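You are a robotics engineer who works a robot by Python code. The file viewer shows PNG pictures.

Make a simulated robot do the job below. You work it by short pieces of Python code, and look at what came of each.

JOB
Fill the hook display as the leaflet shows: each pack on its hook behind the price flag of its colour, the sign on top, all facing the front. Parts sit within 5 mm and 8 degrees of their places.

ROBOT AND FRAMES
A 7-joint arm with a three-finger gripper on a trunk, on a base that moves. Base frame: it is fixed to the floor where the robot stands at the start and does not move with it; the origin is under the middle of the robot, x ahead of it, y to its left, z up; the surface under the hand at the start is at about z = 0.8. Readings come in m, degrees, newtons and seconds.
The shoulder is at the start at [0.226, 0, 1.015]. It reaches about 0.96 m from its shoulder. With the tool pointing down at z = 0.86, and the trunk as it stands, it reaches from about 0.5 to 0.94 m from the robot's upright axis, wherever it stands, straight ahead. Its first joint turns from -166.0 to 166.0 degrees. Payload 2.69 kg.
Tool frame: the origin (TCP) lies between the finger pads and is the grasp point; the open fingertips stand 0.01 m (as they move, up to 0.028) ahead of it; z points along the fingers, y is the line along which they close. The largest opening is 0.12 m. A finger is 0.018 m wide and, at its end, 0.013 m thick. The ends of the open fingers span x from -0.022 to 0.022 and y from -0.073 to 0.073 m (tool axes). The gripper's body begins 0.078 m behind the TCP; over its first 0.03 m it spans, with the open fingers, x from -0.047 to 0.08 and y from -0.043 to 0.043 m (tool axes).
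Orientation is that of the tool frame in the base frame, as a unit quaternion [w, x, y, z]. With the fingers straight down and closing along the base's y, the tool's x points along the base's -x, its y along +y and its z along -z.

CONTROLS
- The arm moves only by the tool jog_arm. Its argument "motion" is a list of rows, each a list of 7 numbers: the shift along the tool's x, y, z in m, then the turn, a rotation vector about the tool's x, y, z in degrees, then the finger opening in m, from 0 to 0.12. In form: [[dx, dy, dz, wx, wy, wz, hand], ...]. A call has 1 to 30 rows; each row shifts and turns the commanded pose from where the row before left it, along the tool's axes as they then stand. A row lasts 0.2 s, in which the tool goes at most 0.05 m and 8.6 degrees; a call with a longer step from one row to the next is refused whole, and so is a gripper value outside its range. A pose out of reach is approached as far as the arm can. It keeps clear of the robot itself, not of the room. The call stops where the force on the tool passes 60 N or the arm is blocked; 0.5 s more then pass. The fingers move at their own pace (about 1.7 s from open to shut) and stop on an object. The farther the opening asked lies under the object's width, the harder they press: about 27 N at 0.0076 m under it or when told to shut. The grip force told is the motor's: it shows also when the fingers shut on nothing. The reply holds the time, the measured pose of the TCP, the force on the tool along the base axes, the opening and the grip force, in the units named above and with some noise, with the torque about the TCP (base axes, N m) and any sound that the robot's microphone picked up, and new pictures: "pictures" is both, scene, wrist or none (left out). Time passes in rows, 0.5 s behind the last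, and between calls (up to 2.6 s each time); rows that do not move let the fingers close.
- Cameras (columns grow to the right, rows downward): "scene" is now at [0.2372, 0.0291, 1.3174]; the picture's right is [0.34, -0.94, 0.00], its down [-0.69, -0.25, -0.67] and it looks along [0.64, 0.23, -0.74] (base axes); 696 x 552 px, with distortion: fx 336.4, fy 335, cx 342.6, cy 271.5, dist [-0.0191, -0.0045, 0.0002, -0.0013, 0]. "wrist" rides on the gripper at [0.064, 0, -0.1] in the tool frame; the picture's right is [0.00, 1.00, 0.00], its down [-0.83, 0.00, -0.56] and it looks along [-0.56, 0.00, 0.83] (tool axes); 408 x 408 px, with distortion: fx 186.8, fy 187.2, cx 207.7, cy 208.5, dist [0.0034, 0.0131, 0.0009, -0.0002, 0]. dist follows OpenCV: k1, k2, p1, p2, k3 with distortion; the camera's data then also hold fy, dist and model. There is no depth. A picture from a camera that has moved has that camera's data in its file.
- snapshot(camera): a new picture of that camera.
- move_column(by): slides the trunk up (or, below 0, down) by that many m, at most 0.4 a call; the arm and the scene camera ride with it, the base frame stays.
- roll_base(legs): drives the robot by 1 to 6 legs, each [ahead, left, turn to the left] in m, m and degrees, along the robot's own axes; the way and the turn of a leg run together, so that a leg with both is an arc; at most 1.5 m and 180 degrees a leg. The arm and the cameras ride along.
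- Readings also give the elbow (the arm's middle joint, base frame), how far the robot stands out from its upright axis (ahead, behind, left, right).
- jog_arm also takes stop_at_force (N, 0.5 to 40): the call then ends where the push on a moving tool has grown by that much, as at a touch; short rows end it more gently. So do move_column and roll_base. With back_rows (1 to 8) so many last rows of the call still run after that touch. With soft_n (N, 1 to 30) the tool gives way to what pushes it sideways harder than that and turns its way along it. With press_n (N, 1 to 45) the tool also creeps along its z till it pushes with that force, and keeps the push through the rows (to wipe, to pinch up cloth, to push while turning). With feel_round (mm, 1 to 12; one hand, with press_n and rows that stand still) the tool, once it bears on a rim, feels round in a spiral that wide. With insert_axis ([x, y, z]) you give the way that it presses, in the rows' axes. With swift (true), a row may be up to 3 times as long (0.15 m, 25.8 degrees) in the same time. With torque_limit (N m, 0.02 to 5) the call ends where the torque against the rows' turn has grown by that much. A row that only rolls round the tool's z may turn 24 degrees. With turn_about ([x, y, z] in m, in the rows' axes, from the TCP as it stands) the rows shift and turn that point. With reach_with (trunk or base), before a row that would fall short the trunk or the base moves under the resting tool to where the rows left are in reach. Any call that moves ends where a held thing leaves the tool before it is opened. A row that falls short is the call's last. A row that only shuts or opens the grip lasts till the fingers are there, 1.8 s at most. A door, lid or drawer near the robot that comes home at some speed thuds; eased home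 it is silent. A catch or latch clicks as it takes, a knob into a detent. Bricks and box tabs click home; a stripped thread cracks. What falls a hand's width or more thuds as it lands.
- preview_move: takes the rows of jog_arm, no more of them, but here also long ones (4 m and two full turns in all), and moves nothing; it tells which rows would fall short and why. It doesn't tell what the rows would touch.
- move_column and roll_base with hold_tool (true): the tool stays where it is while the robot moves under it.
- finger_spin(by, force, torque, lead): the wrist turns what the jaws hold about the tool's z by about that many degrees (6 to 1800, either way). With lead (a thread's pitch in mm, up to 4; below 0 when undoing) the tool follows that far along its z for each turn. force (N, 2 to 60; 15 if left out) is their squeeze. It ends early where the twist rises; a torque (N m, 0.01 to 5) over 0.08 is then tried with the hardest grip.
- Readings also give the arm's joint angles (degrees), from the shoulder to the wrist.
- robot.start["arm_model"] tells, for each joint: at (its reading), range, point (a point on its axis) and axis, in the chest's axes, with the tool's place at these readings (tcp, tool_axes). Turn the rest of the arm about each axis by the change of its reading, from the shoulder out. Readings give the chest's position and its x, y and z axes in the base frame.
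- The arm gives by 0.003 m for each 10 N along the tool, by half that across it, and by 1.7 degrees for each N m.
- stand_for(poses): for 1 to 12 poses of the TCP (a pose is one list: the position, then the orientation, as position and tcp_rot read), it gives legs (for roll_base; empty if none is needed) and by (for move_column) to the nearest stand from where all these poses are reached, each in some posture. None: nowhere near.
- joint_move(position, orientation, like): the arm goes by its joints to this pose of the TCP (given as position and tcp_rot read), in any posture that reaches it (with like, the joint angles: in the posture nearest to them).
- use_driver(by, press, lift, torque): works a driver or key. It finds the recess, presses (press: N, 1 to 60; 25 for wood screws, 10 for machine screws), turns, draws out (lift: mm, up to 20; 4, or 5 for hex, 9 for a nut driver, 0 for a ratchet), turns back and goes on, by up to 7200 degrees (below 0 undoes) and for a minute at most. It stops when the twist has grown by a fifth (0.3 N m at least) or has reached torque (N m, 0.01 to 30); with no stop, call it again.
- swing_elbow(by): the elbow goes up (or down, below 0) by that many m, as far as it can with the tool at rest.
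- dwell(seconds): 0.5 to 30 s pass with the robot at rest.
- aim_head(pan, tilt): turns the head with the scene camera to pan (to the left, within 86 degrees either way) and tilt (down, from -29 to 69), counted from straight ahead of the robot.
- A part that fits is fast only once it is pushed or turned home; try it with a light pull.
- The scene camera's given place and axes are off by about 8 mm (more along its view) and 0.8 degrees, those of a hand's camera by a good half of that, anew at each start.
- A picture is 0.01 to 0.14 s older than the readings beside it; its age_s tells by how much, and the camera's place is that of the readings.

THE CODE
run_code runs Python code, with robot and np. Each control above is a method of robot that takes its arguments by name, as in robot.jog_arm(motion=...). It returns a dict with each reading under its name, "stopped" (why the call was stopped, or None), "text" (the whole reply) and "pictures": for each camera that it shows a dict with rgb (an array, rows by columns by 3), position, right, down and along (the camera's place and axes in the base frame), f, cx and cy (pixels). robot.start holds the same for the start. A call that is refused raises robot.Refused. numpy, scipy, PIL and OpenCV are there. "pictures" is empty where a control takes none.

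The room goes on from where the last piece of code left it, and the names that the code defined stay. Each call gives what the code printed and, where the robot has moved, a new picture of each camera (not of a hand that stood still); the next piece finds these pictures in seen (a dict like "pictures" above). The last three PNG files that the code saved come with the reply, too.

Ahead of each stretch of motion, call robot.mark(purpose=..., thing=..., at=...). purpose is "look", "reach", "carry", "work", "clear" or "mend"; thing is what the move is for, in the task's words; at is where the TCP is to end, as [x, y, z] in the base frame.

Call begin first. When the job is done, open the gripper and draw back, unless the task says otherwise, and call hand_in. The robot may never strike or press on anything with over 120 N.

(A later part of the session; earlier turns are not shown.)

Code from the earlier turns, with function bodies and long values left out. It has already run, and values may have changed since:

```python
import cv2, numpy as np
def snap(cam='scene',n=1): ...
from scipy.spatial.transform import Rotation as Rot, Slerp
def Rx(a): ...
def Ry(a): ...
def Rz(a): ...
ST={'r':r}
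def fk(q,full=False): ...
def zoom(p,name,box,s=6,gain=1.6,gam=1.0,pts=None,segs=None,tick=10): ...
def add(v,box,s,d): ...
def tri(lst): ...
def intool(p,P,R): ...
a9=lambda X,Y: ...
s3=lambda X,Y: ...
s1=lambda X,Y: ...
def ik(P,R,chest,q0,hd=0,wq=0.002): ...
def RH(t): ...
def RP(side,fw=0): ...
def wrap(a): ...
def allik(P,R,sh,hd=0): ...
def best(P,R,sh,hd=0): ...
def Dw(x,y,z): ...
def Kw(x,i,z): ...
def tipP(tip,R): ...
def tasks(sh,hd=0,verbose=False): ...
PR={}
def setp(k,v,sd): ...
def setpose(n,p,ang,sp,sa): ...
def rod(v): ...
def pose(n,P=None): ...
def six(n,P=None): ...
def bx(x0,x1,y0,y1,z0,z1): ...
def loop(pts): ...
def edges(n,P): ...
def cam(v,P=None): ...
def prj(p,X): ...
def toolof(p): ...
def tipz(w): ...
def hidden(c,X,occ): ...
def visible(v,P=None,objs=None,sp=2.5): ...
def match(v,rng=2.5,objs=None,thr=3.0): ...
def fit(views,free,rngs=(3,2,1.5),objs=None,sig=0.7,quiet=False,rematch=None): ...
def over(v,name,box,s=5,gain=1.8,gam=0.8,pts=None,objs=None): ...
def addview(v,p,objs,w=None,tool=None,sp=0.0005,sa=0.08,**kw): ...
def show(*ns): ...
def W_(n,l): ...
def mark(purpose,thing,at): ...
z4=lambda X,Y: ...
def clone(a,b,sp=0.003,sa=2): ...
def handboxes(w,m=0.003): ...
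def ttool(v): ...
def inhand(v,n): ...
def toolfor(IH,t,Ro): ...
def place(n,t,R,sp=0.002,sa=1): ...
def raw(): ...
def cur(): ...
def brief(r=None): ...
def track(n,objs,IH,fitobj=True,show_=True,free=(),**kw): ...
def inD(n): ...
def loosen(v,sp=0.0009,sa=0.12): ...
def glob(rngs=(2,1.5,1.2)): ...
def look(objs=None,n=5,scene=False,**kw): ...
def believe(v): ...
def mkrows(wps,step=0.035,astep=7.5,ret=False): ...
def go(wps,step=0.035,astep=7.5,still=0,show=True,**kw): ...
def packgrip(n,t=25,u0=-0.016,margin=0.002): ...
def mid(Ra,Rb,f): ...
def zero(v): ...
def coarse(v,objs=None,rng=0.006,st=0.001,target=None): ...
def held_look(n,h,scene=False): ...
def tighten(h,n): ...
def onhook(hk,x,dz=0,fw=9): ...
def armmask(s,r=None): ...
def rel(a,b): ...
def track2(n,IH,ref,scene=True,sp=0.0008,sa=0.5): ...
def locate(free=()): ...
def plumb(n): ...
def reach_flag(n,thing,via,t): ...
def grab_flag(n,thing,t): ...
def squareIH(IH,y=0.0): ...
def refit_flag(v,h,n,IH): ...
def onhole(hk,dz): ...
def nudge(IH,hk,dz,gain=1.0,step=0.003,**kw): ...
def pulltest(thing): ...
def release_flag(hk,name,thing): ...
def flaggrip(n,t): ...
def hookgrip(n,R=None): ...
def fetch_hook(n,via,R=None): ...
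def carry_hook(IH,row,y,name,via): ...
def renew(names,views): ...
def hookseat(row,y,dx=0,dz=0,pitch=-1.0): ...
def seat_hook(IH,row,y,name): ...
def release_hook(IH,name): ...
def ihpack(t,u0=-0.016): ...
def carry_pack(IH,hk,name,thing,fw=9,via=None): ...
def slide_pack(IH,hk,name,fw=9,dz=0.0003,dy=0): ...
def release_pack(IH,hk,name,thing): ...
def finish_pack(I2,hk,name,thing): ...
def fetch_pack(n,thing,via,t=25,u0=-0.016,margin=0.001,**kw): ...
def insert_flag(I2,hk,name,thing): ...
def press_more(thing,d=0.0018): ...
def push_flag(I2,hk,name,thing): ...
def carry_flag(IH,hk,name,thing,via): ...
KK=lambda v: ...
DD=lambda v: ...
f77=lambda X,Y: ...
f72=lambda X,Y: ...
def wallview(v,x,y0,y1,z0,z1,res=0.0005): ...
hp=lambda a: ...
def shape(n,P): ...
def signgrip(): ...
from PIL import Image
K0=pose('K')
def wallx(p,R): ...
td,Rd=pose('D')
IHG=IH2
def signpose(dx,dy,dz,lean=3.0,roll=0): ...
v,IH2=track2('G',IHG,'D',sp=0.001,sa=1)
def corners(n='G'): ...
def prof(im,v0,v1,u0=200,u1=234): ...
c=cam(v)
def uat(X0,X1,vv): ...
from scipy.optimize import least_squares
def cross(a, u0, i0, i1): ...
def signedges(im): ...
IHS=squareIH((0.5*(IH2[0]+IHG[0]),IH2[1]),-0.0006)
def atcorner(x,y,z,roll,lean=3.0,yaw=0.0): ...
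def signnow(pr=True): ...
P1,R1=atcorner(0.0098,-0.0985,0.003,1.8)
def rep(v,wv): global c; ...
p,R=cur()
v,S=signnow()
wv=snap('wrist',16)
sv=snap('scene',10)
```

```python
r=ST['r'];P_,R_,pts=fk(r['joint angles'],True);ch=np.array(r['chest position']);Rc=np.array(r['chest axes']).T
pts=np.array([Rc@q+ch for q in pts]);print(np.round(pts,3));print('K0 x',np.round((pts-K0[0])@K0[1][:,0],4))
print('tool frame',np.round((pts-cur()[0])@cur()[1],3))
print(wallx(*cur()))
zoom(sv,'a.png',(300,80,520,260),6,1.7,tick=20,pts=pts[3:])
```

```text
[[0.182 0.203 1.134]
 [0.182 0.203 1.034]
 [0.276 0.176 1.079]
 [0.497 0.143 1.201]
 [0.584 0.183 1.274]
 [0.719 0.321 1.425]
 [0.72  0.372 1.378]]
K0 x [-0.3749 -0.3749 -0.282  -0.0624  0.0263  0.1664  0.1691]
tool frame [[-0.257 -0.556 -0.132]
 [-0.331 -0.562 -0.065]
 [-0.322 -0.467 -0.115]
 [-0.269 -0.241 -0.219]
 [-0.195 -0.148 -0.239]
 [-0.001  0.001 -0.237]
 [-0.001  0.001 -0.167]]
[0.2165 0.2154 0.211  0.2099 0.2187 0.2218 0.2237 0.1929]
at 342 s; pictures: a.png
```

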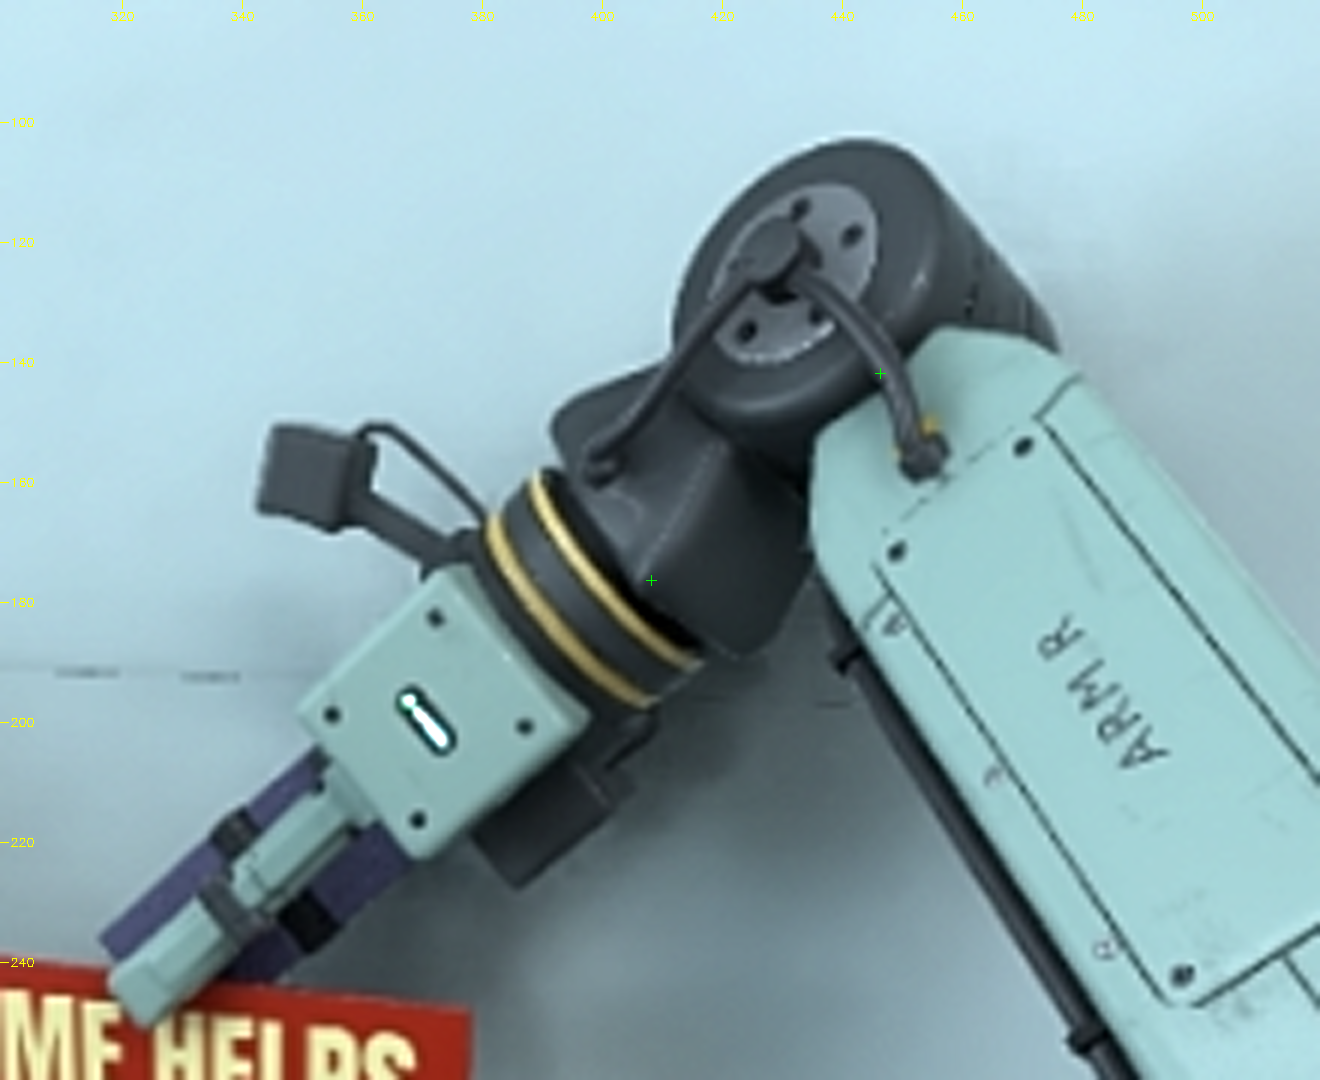

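```python
s='S'+v[1:];cs=cam(s)
a6=np.cross(pts[5]-pts[4],pts[6]-pts[5]);a6/=np.linalg.norm(a6)
if a6[0]>0:a6=-a6
print('axis',a6,a6@K0[1][:,0])
def circ(c0,a,rad,n=60):
    u=np.cross(a,[0,0,1]);u/=np.linalg.norm(u);w=np.cross(a,u);t=np.linspace(0,2*np.pi,n,endpoint=False);return c0+rad*(np.cos(t)[:,None]*u+np.sin(t)[:,None]*w)
def draw(rgb,c,sets,name,box,sc=10,gain=1.8):
    x0,y0,x1,y1=box;im=cv2.resize(rgb[y0:y1,x0:x1].astype(np.float32),None,fx=sc,fy=sc,interpolation=cv2.INTER_CUBIC);im=np.clip(im*gain,0,255).astype(np.uint8).copy()
    for X,col in sets:
        for u,w in prj(c,np.atleast_2d(X)): cv2.circle(im,(int((u-x0+.5)*sc),int((w-y0+.5)*sc)),2,col,-1)
    Image.fromarray(im).save(name)
sets=[(np.array([pts[5]+a6*t for t in np.arange(0,0.071,0.01)]),(0,255,0)),(circ(pts[5]+a6*0.04,a6,0.038),(255,0,0)),(circ(pts[5]-a6*0.04,a6,0.038),(255,255,0))]
draw(sv['rgb'],cs,sets,'a.png',(390,85,510,205))
print([k for k in PR if not k.startswith('v') and '.' not in k][:80])
```

```text
axis [-0.8344  0.3785  0.4006] -0.8193967625064694
['hw', 'bd', 'rx', 'rw', 'z1', 'z2', 'rh', 'zt', 'ch', 'cx', 'rt', 'bt', 'hbw', 'hbt', 'hL', 'htip', 'hole', 'hsw', 'hsh', 'hft', 'hsb', 'hsd', 'htw', 'pw', 'pt', 'pht', 'psw', 'psh', 'pbot', 'pbody', 'ptop', 'ft', 'fw', 'fh', 'peg', 'pegl', 'gt', 'gw', 'gh', 'k0', 'k1', 'k2', 'k3', 'kz', 'plw', 'pl0', 'pl1', 'flw', 'fl0', 'fl1', 'kr0', 'kr1', 'kr2', 'g0', 'g1', 'gz', 'gwd', 'gp', 's0', 's1', 'sy']
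at 342 s; pictures: a.png
```

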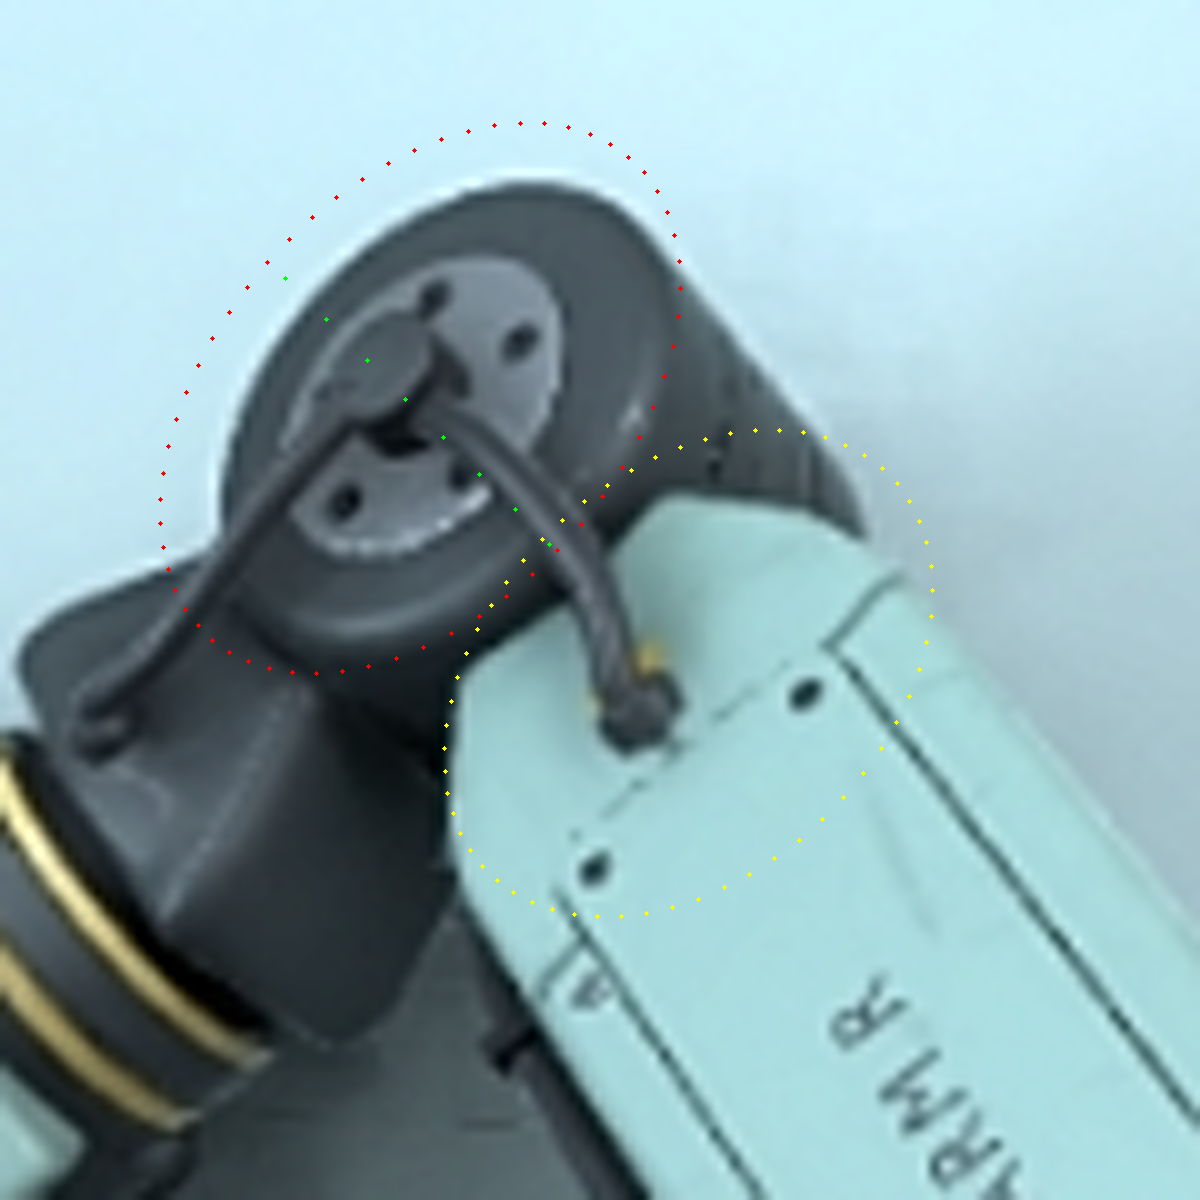

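```python
IHS=S
p,R=cur()
Q=Rd@Rx(0.6)@Rd.T;C=W_('G',[0,-0.0998,-0.07])
r=go([(C+Q@(p-C)+Rd@[0.0018,0.0024,0.0012],Q@R,0.0,0.002)],still=2)
v,S=signnow()
wv=snap('wrist',16);sv=snap('scene',10)
rep(v,wv)
zoom(wv,'a.png',(190,230,245,335),12,1.2,tick=5);zoom(sv,'b.png',(255,215,405,305),9,1.6,tick=10)
```

```text
stop: None | t 343.1 p [0.7231, 0.4979, 1.2684] F [-0.7, -0.5, 0.1] M [0.0, 0.01, -0.04] w 0.0042 25.3 q [15.8, 115.0, -60.1, 52.2, -54.4, 89.8, -37.5] el [0.4964, 0.1493, 1.2012] chest z 1.0337
['mean force: [0.42, -0.01, -0.08]']
view 105 tool [0.723  0.4984 1.2676]
n 2094 median|r| 0.267
vW105 [ 0.0006 -0.0004 -0.0004] [ 0.05 -0.08  0.03] sd [0.36 0.51 0.48 0.1  0.07 0.08]
rel (array([0.0071, 0.0004, 0.4516]), array([ 0.93, -2.82, -0.38])) inhand [ 0.0053 -0.0006  0.0181] [ 0.0048 -0.0006  0.0185]
corners fit [[0.0106, 0.1013, 0.0056], [0.011, -0.0983, 0.0024]] rigid [[0.0106, 0.1016, 0.0055], [0.0111, -0.098, 0.0012]] [ 0.91 -3.09  0.09]
    198 199 200 201 202 203 204 205 206 207 208 209 210 211 212 213 214 215 216 217 218 219 220 221 222 223 224 225 226 227 228
 89  -3  -3  -3  -3  -3   1  -1  -3  -2  -2  -2  -3   1  15  39  64  71  78  74  52  29   8  -2  -3  -3  -3  -3  -3  -3  -2  -3
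  g 118 118 117 116 114 142 126 111 112 112 112 107 111 108 107 103  54  51  53  48  89 102  94  99  99  96  92  90  87  86  73
124  -3  -2  -4  -5   6   5  -1  -1   0   0   0   3   3  31  48  59  69  77  76  61  36  12   0  -3  -3  -2  -2  -3  -3  -2  -2
  g  79  77  74  75 146 150 107 103 106 102 101  93  56 145 150  99  54  51  53  52  60  70  65  56  55  52  50  49  47  48  50
150   0  -1  -3   3   8   3   0   1   1   1   2   6   1  34  48  54  61  67  66  56  32  17   4   3   1   0  -2  -4  -6  -7  -9
  g  89  86  82 128 158 123  91  91  93  90  89  86  21 148 156  89  45  41  43  43  30  75  80  96 100 108 112 119 126 136 134
280  -5   7   5   6   2   0   3   3   4   3   5   9  17  39  53  57  67  66  66  64  54  32  12   0  -2  -3   0  -1  -1  -1  -1
  g  73 149 148 151 117  90  89  88  88  86  85  78  74 146 151  72  52  36  37  39  40  30  40  41  41  44  66  64  63  62  61
299  -2   6   4   4   5  -1   1   2   3   3   4   9  18  38  50  57  71  71  72  70  62  41  19   3  -2  -4   0   0  -1  -1  -1
  g  94 150 145 144 143  90  90  90  89  88  87  79  87 161 149  72  61  38  40  41  44  35  50  46  48  49  77  86  82  80  80
322  -7   5   6   4   2  -1   0   0   0   0   1   4   9  35  57  67  75  71  72  71  64  42  21   8   0  -2  -3   0  -1  -2  -2
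  g  52 142 166 158 144 115 116 115 113 112 111 110  82 114 113  75  70  38  41  42  44  34  67 102 101 100  98 119 116 114 114
D 0 [202.82 202.55 202.34 201.26 201.1  200.89]
D 0.0078 [209.18 209.26 209.32 209.58 209.62 209.66]
D 0.0128 [213.25 213.55 213.77 214.89 215.06 215.26]
D 0.0205 [219.49 220.12 220.61 223.05 223.41 223.86]
G -0.002 -0.07 [   nan 210.28 210.4  211.02 211.1     nan]
G -0.002 -0.026 [210.84 211.04 211.19 211.94 212.05 212.19]
G -0.002 0 [211.53 211.76 211.94 212.83 212.96 213.12]
G 0.002 0 [216.99 217.49 217.88 219.83 220.11 220.47]
at 343 s; pictures: scene, wrist, a.png, b.png
```

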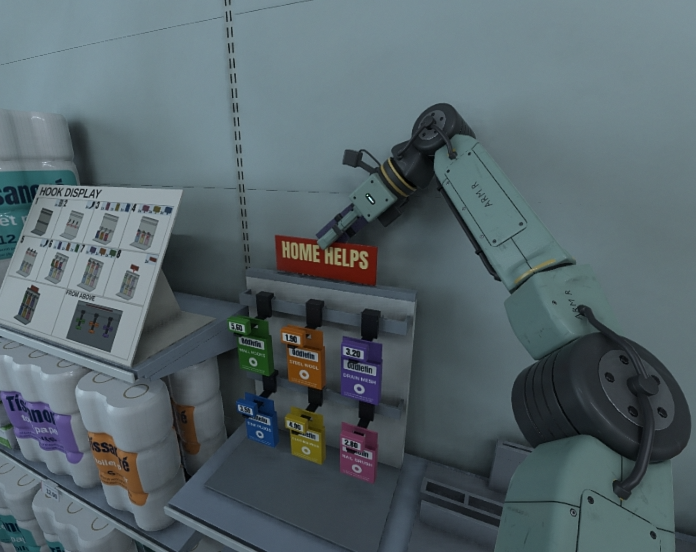

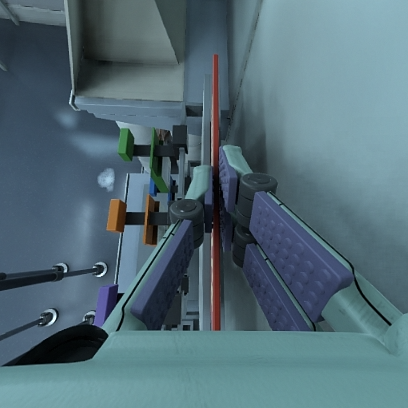

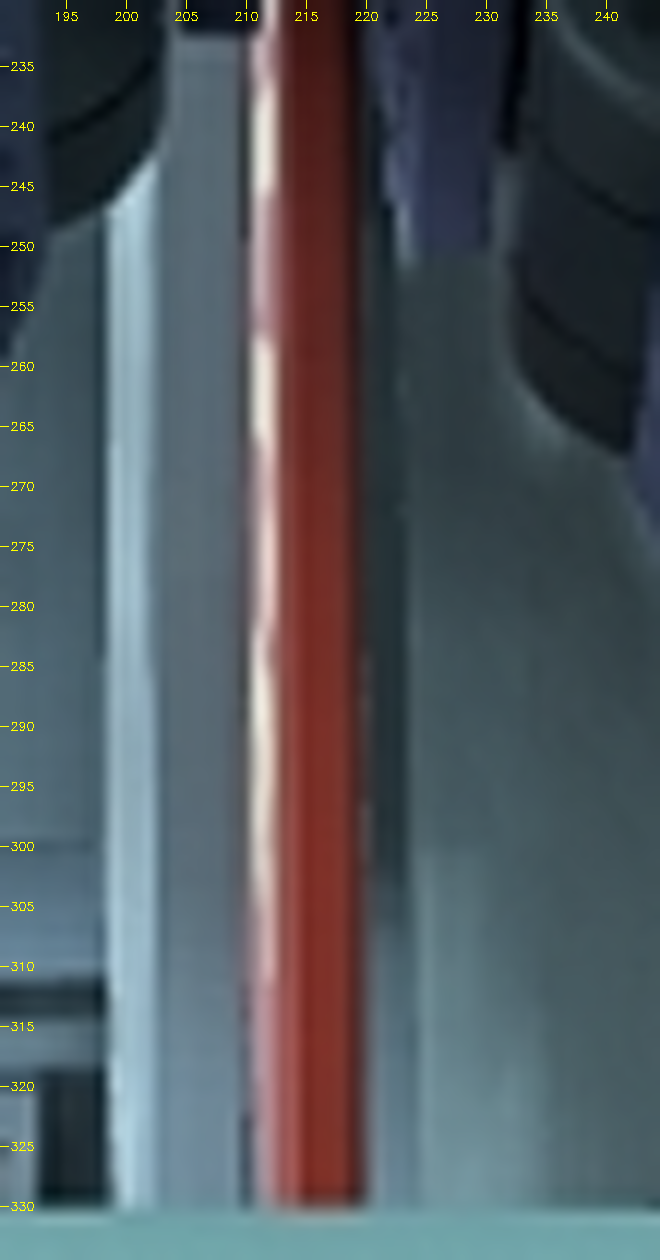

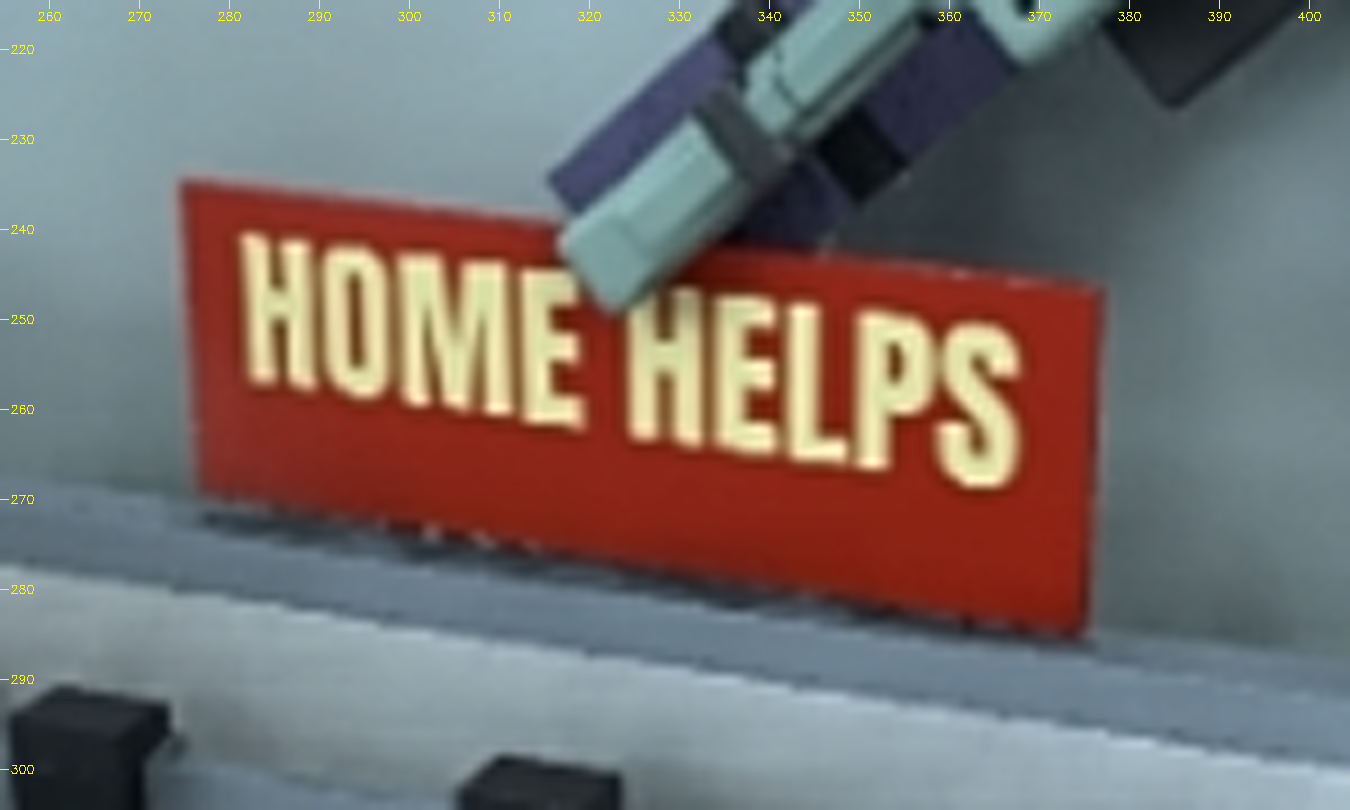

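```python
IHS=S
p,R=cur()
r=go([(p+Rd@[0.0008,0,-0.002],None,0.0,0.002),(p+Rd@[0.001,-0.0004,-0.005],None,0.0,0.0015),(p+Rd@[0.0013,-0.0005,-0.012],None,0.0,0.002)],still=3,stop_at_force=5)
v,S=signnow()
wv=snap('wrist',16);sv=snap('scene',10)
rep(v,wv)
zoom(wv,'a.png',(190,230,245,335),12,1.2,tick=5);zoom(sv,'b.png',(255,215,405,305),9,1.6,tick=10)
```

```text
stop: None | t 345.7 p [0.7228, 0.4967, 1.2561] F [-0.4, 0.8, 0.7] M [-0.01, -0.04, 0.04] w 0.0042 25.1 q [17.1, 113.6, -60.1, 55.1, -54.6, 88.5, -37.1] el [0.499, 0.1404, 1.1969] chest z 1.0337
['mean force: [0.24, 0.06, -0.6]']
view 106 tool [0.7227 0.4976 1.2566]
n 2041 median|r| 0.264
vW106 [ 0.0013 -0.0002  0.0003] [ 0.04 -0.03  0.08] sd [0.34 0.49 0.45 0.1  0.07 0.08]
rel (array([ 0.0077, -0.0003,  0.4393]), array([ 0.92, -2.99, -0.21])) inhand [ 0.0051 -0.0004  0.0186] [ 0.0053 -0.0006  0.0181]
corners fit [[0.011, 0.1006, -0.0067], [0.0115, -0.099, -0.0099]] rigid [[0.011, 0.1004, -0.0062], [0.0115, -0.0991, -0.0094]] [ 0.91 -3.12  0.12]
    198 199 200 201 202 203 204 205 206 207 208 209 210 211 212 213 214 215 216 217 218 219 220 221 222 223 224 225 226 227 228
 89  -2  -2  -2  -3  -5   7  -3  -3  -2  -2  -2  -2   1  13  41  63  73  80  75  52  29   8  -1  -4  -3  -3  -3  -3  -3  -3  -1
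  g 120 120 119 117 112 182 124 117 119 119 119 119 118 117 132 106  57  54  57  51  99 113 106 100 105 101  98  97  93  90  88
124  -2  -3  -4  -2   9   2  -1   0   1   1   2   5   1  35  50  63  73  81  79  65  38  11   0  -2  -2  -2  -2  -2  -2  -2  -2
  g  90  86  82 100 168 132 100  99 100  95  91  88  30 150 155 101  56  53  56  55  56  49  54  56  57  54  51  50  52  53  50
150   0  -1  -1   5   6   4   0   1   3   2   3   6   2  34  49  55  63  69  68  57  33  18   5   1   1   0  -2  -5  -6  -7  -9
  g  88  84  87 130 145 128  93  94  94  89  87  83  25 149 159  92  47  43  45  45  33  78  81  86 108 118 120 124 136 142 140
280  -2   7   5   4   3   2   3   4   4   4   5   9  14  39  55  58  69  68  69  67  59  38  17   1  -2  -3  -3   0   0  -1  -1
  g  97 157 154 144 125 101  98  96  93  89  84  77  61 143 157  76  60  37  39  41  44  35  38  25  28  27  37  63  65  64  63
299   4   8   7   5   1   1   3   3   3   3   5   8  12  38  53  57  72  72  74  73  66  46  22   4  -1  -3  -5   0   0  -1  -1
  g 145 177 176 157 117 102  99  98  94  90  85  78  67 161 168  86  74  40  42  43  47  39  39  30  35  35  35  71  85  81  80
322  -7  11   7   2   0   0   1   1   1   1   1   4  10  33  56  66  78  73  76  75  68  47  24  10   0  -1  -2  -3   0  -2  -2
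  g  59 183 176 150 122 114 116 116 113 113 112 112  98 118 117  76  91  40  43  44  47  36  56  96  96  96  95  95 119 118 117
D 0 [202.68 202.38 202.15 200.97 200.79 200.57]
D 0.0078 [209.47 209.55 209.6  209.85 209.88 209.93]
D 0.0128 [213.81 214.12 214.35 215.52 215.69 215.9 ]
D 0.0205 [220.47 221.14 221.64 224.22 224.6  225.08]
G -0.002 -0.07 [   nan 210.27 210.4  211.01 211.1     nan]
G -0.002 -0.026 [210.83 211.03 211.18 211.93 212.04 212.17]
G -0.002 0 [211.51 211.75 211.92 212.81 212.94 213.09]
G 0.002 0 [216.94 217.45 217.83 219.77 220.06 220.42]
at 346 s; pictures: scene, wrist, a.png, b.png
```

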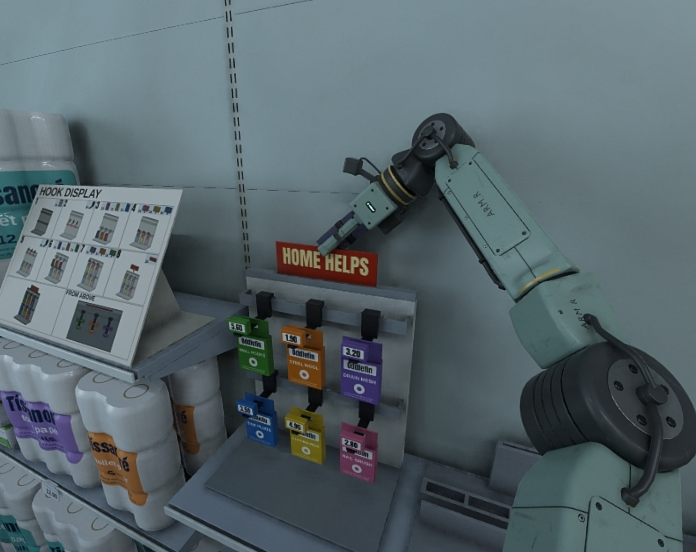

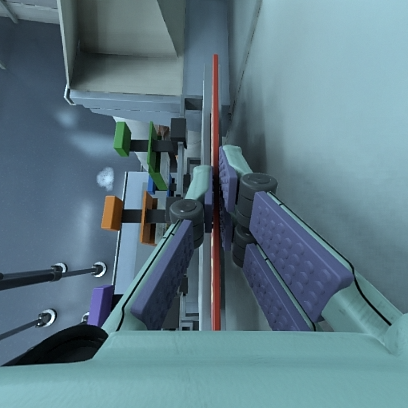

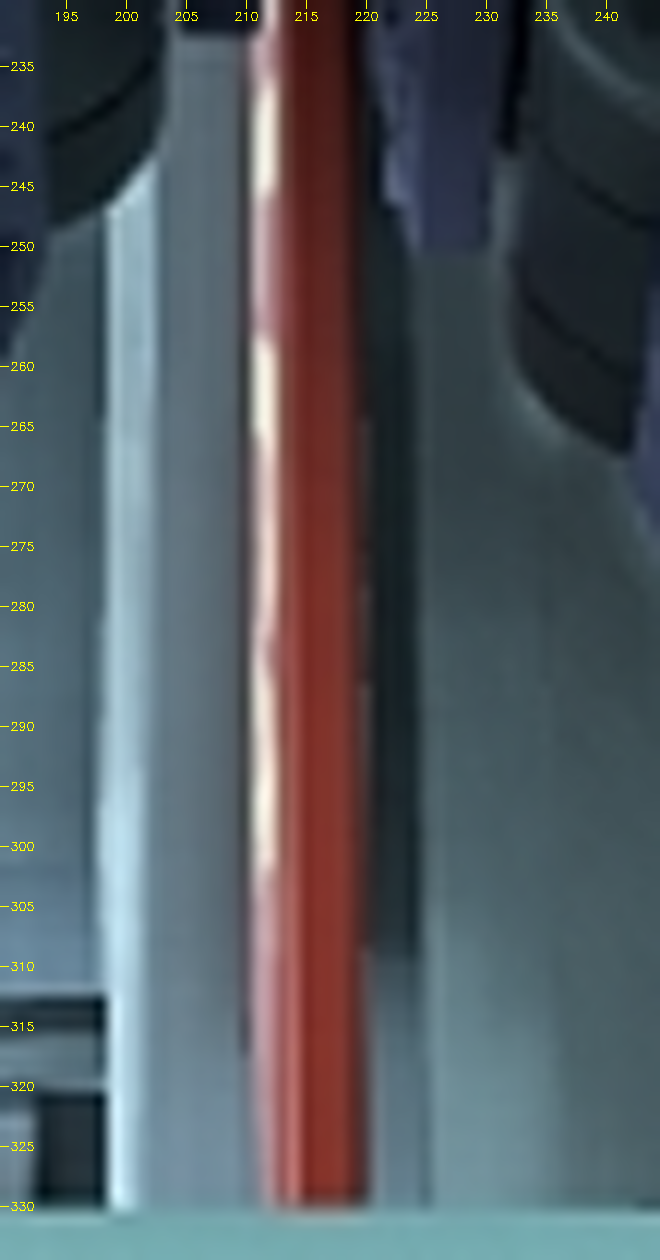

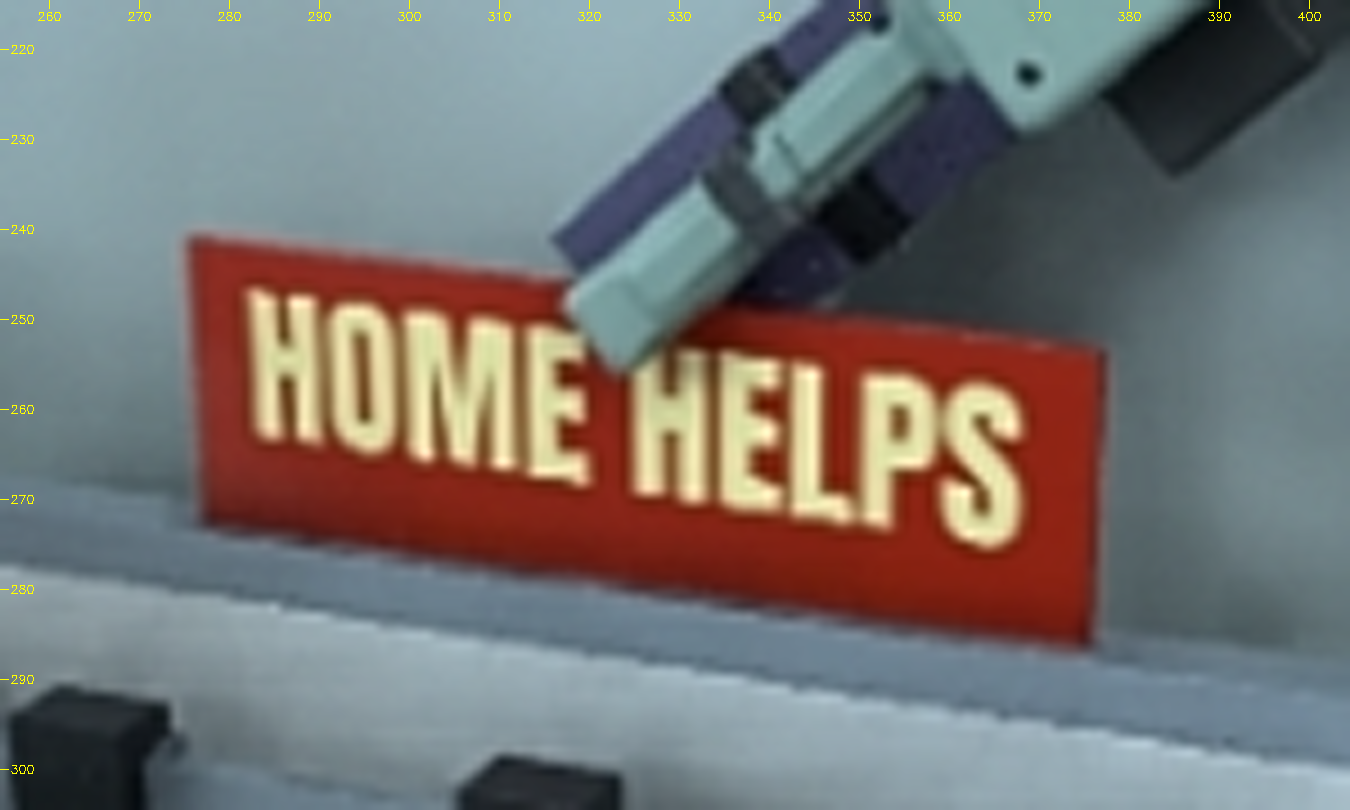

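```python
IHS=S
p,R=cur()
Q=Rd@Ry(0.5)@Rx(-0.9)@Rd.T;C=W_('G',[0,0,-0.066]);p1=C+Q@(p-C)
mark('work','sign',p1+[0,0,-0.005])
r=go([(p1+Rd@[0.0001,-0.0003,-0.002],Q@R,0.0,0.002),(p1+Rd@[0.0005,-0.0003,-0.014],Q@R,0.0,0.0015)],still=3,stop_at_force=12)
v,S=signnow()
sv=snap('scene',10)
zoom(sv,'b.png',(255,215,405,305),9,1.6,tick=10)
```

```text
stop: stopped in row 11: the force on the tool changed by as much as was asked; the commanded pose now lies on the row's line, as far along as the tool got | t 348.4 p [0.7227, 0.497, 1.2523] F [-0.8, 1.6, 2.7] M [0.05, 0.11, 0.0] w 0.0042 24.5 q [17.1, 113.3, -60.2, 55.3, -54.7, 88.4, -37.3] el [0.5012, 0.1392, 1.189] chest z 1.0337
["stopped in row 11: the force on the tool changed by as much as was asked; the commanded pose now lies on the row's line, as far along as the tool got"]
view 107 tool [0.724  0.4978 1.2524]
n 2079 median|r| 0.269
vW107 [ 0.0007 -0.0006  0.0001] [ 0.05 -0.07  0.04] sd [0.31 0.47 0.41 0.09 0.06 0.08]
rel (array([0.0086, 0.0004, 0.4349]), array([ 0.08, -2.94,  0.15])) inhand [ 0.0048 -0.0001  0.0191] [ 0.0051 -0.0006  0.0186]
corners fit [[0.0114, 0.1003, -0.0126], [0.0125, -0.0993, -0.0128]] rigid [[0.0113, 0.1008, -0.0111], [0.0125, -0.0988, -0.0133]] [ 0.07 -3.13  0.3 ]
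at 348 s; pictures: scene, wrist, b.png
```

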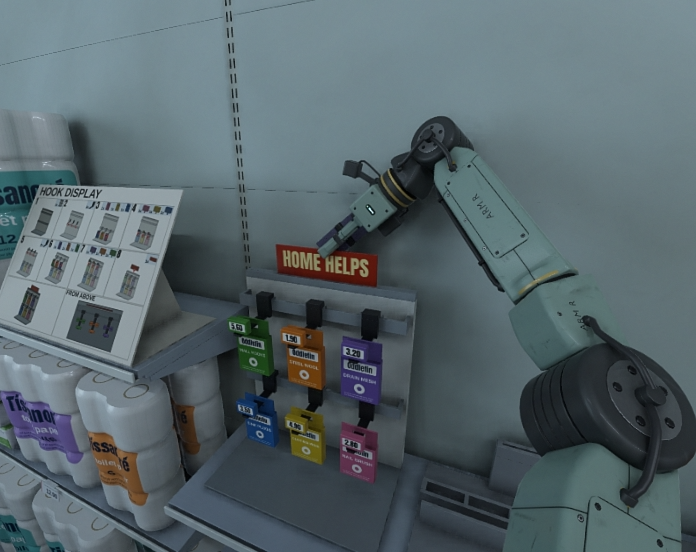

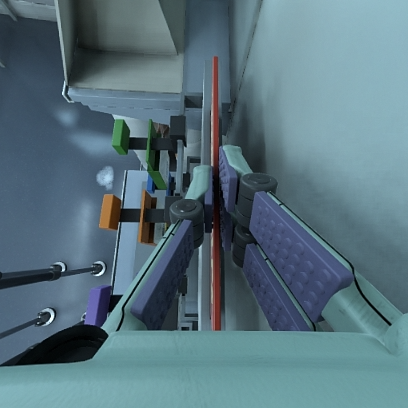

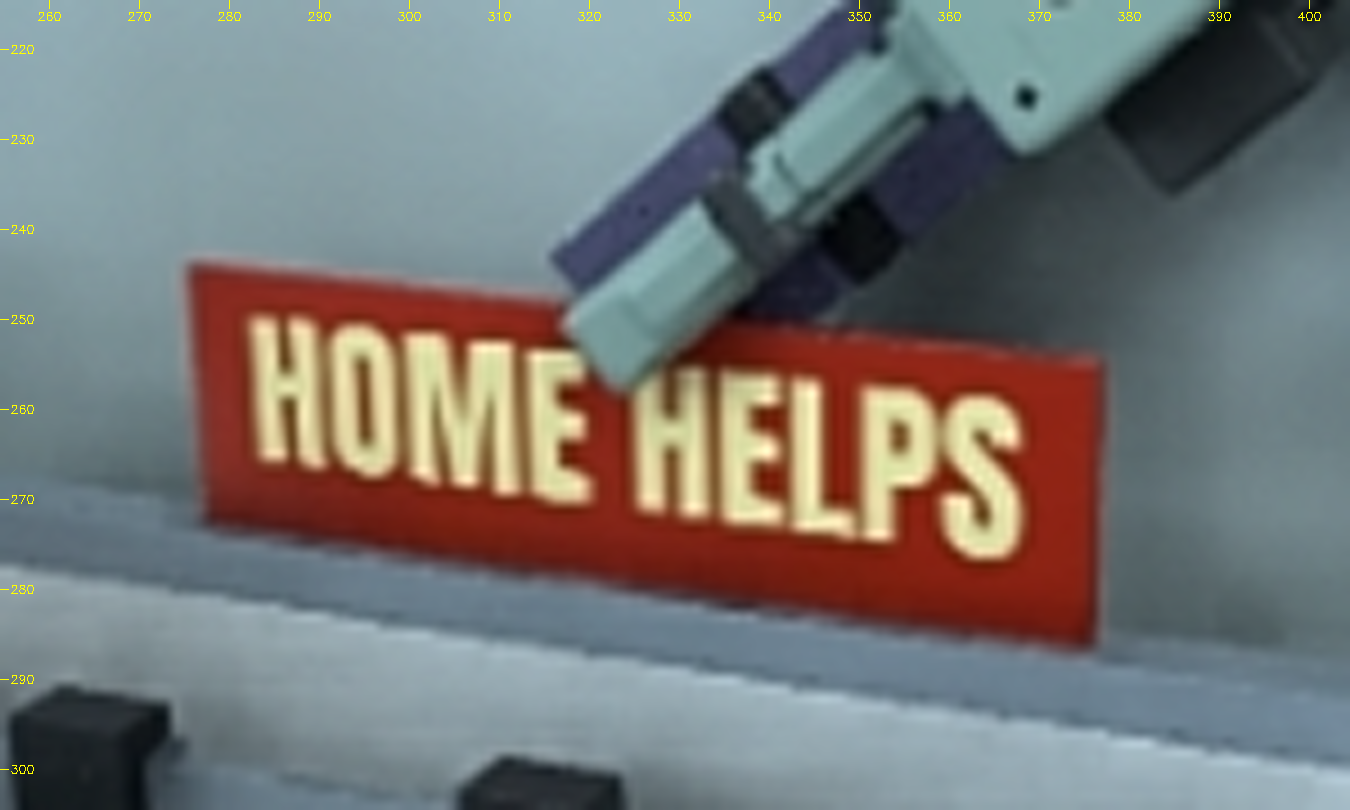

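```python
import types
names=[k for k,f in globals().items() if isinstance(f,types.FunctionType)]
print(names)
sv=snap('scene',24)
zoom(sv,'a.png',(0,180,190,370),7,1.7,tick=20)
print(ST['r']['text'])
```

```text
['save', 'snap', 'ray', 'proj', 'hit', 'least_squares', 'q2R', 'R2q', 'Rx', 'Ry', 'Rz', 'upd', 'cur', 'brief', 'fk', 'mkrows', 'go', 'pv', 'zoom', 'zp', 'cor', 'dpt', 'add', 'tri', 'intool', 'B', 'a9', 's3', 's1', 'ik', 'RH', 'RP', 'bx', 'wrap', 'allik', 'best', 'Dw', 'Kw', 'tipP', 'tasks', 'map_coordinates', 'setp', 'setpose', 'rod', 'pose', 'six', 'loop', 'shape', 'edges', 'cam', 'prj', 'toolof', 'tipz', 'handboxes', 'hidden', 'visible', 'match', 'fit', 'over', 'addview', 'show', '_shape0', 'W_', 'look', 'mark', 'hookgrip', 'z4', '_shape1', 'grip', '_shape2', 'clone', '_hb', 'ttool', 'inhand', 'toolfor', 'place', 'hookseat', 'raw', 'believe', 'track', 'inD', '_shape3', 'fetch_hook', 'carry_hook', 'seat_hook', 'release_hook', 'loosen', 'glob', 'locate', 'packgrip', 'mid', 'zero', 'coarse', 'held_look', 'tighten', 'onhook', 'carry_pack', 'armmask', 'rel', 'slide_pack', 'track2', 'release_pack', 'fetch_pack', 'plumb', 'flaggrip', 'reach_flag', 'grab_flag', 'squareIH', 'refit_flag', 'onhole', 'carry_flag', 'nudge', 'pulltest', 'release_flag', 'insert_flag', 'renew', 'ihpack', 'finish_pack', 'press_more', 'push_flag', 'KK', 'DD', 'f77', 'f72', 'wallview', 'hp', '_shape4', 'signgrip', 'f', 'wallx', 'signpose', 'corners', 'prof', 'uat', 'cross', 'signedges', 'atcorner', 'signnow', 'rep', 'circ', 'draw']
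t: 348.4
position: [0.7227, 0.497, 1.2523]
tcp_rot: [-0.277, 0.625, 0.666, 0.298]
wrist_force: [-0.8, 1.6, 2.7]
moment: [0.05, 0.11, 0.0]
gripper_width: 0.0042
finger_force: 24.5
joint angles: [17.1, 113.3, -60.2, 55.3, -54.7, 88.4, -37.3]
elbow: [0.5012, 0.1392, 1.189]
joints allow a turn about the tool's z of: [210.0, -140.0]
trunk travel left (down, up): [-0.611, 0.002]
robot x, y, heading: [-0.0431, 0.2034, 0.4]
stands out: [0.819, 0.306, 0.325, 0.306]
chest position: [0.0815, 0.2027, 1.0337]
chest axes: [[1.0, 0.0052, 0.0004], [-0.0052, 1.0, 0.0], [-0.0004, 0.0, 1.0]]
head pan, tilt: [24.0, 17.1]
stopped in row 11: the force on the tool changed by as much as was asked; the commanded pose now lies on the row's line, as far along as the tool got
at 348 s; pictures: a.png
```

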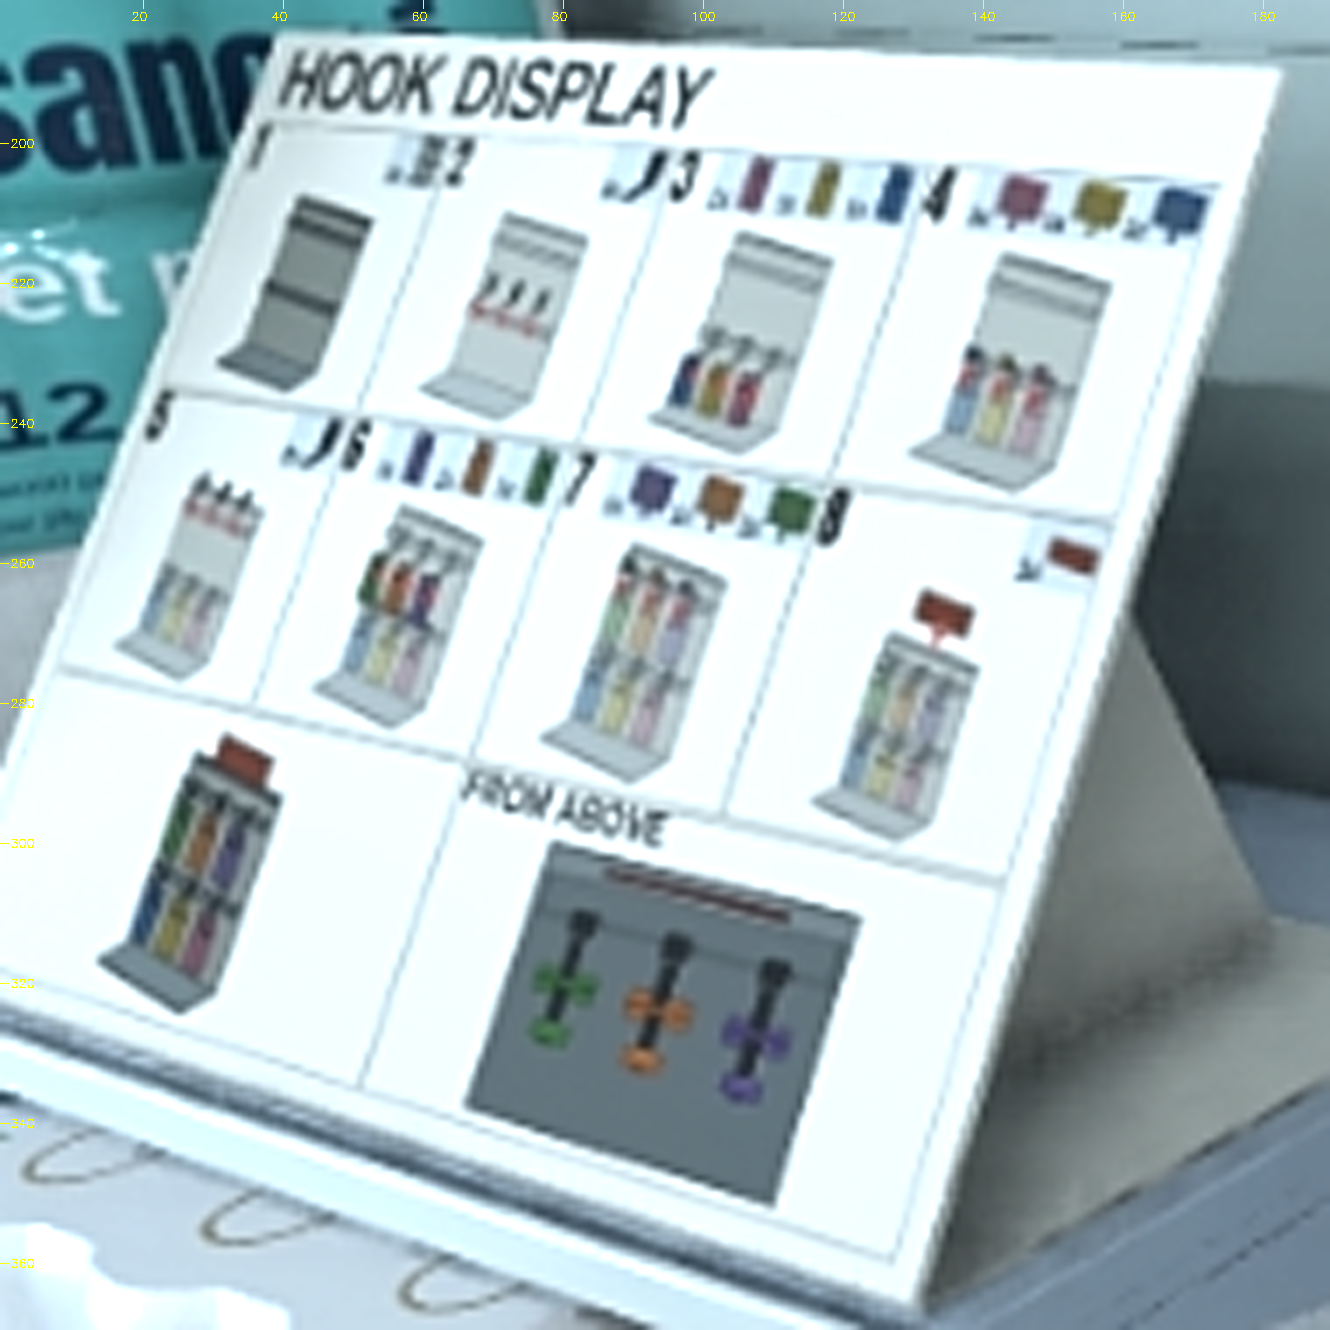

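```python
wv=snap('wrist',16);cw=cam(v);cs=cam('S'+v[1:])
def darkline(img,rows,u0,u1):
    g=cv2.GaussianBlur(img.astype(np.float32).mean(2),(0,0),0.6);bg=cv2.medianBlur(img.mean(2).astype(np.uint8),11).astype(np.float32);d=bg-g;out=[]
    for y in rows:
        a,b=int(u0(y)),int(u1(y));k=a+int(np.argmax(d[y,a:b]))
        if d[y,k]>6:
            w=d[y,a:b].clip(2)-2;out.append(((w*np.arange(a,b)).sum()/w.sum(),y))
    return np.array(out)
A=darkline(wv['rgb'],range(2,100),lambda y:262-0.27*y-7,lambda y:262-0.27*y+9)
Bs=darkline(sv['rgb'],range(30,180),lambda y:228+0.075*y-8,lambda y:228+0.075*y+8)
print(len(A),len(Bs))
def res(x):
    out=[]
    for c_,U in((cw,A),(cs,Bs)):
        X=np.array([[x[0],x[1],z] for z in np.linspace(0.9,1.36 if c_ is cw else 1.8,60)]);uv=prj(c_,X);o=np.argsort(uv[:,1]);out.append(np.interp(U[:,1],uv[o,1],uv[o,0])-U[:,0])
    return np.concatenate(out)
f_=least_squares(res,[0.76,0.75],loss='soft_l1');print(f_.x,np.median(np.abs(f_.fun)))
Xw=np.r_[f_.x,1.2];print('in D',Rd.T@(Xw-td),'K0 x',(Xw-K0[0])@K0[1][:,0])
zoom(wv,'a.png',(190,0,330,170),6,1.1,tick=10)
```

```text
83 124
[0.7661 0.7273] 0.23884639535285146
in D [0.0587 0.2101 0.3916] K0 x 0.2287976439344378
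at 348 s; pictures: a.png
```

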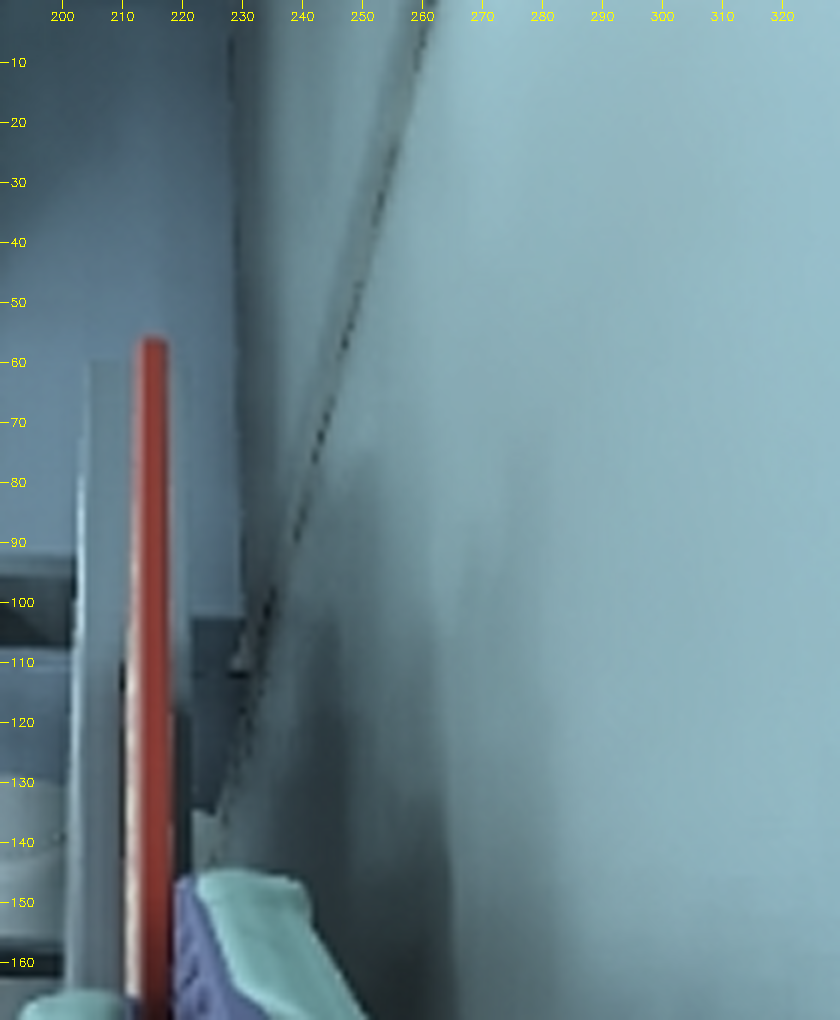

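```python
IHS=S
p,R=cur()
Q=Rd@Ry(2.2)@Rd.T;Qh=Rd@Ry(1.1)@Rd.T;C=W_('G',[0,0,-0.07]);p1=C+Q@(p-C)+Rd@[-0.0004,0,0]
mark('work','sign',p1)
r=go([(C+Qh@(p-C),Qh@R,0.0,0.002),(p1,Q@R,0.0,0.002),(p1+Rd@[0,0,-0.006],Q@R,0.0,0.0012)],still=2,stop_at_force=12)
v,S=signnow()
sv=snap('scene',10)
zoom(sv,'b.png',(255,215,405,305),9,1.6,tick=10)
```

```text
stop: stopped in row 9: the force on the tool changed by as much as was asked; the commanded pose now lies on the row's line, as far along as the tool got | t 350.6 p [0.7279, 0.4985, 1.2528] F [-0.7, -1.5, 2.7] M [0.02, 0.1, 0.04] w 0.0042 24.8 q [15.7, 113.5, -60.6, 52.3, -54.1, 90.0, -37.0] el [0.5014, 0.1478, 1.1925] chest z 1.0336
['mean force: [1.37, 0.91, 13.73]', "stopped in row 9: the force on the tool changed by as much as was asked; the commanded pose now lies on the row's line, as far along as the tool got"]
view 108 tool [0.7275 0.4956 1.252 ]
n 2018 median|r| 0.253
vW108 [-0.0003 -0.0017 -0.0001] [ 0.13  0.02 -0.03] sd [0.29 0.48 0.46 0.09 0.07 0.09]
rel (array([ 0.0109, -0.0003,  0.435 ]), array([-0.04, -0.58,  0.02])) inhand [ 0.0051 -0.0001  0.0193] [ 0.0048 -0.0006  0.0191]
corners fit [[0.0117, 0.0994, -0.0127], [0.0114, -0.1002, -0.0126]] rigid [[0.0117, 0.0994, -0.0124], [0.0114, -0.1002, -0.0131]] [-0.04 -0.89 -0.09]
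at 351 s; pictures: scene, wrist, b.png
```

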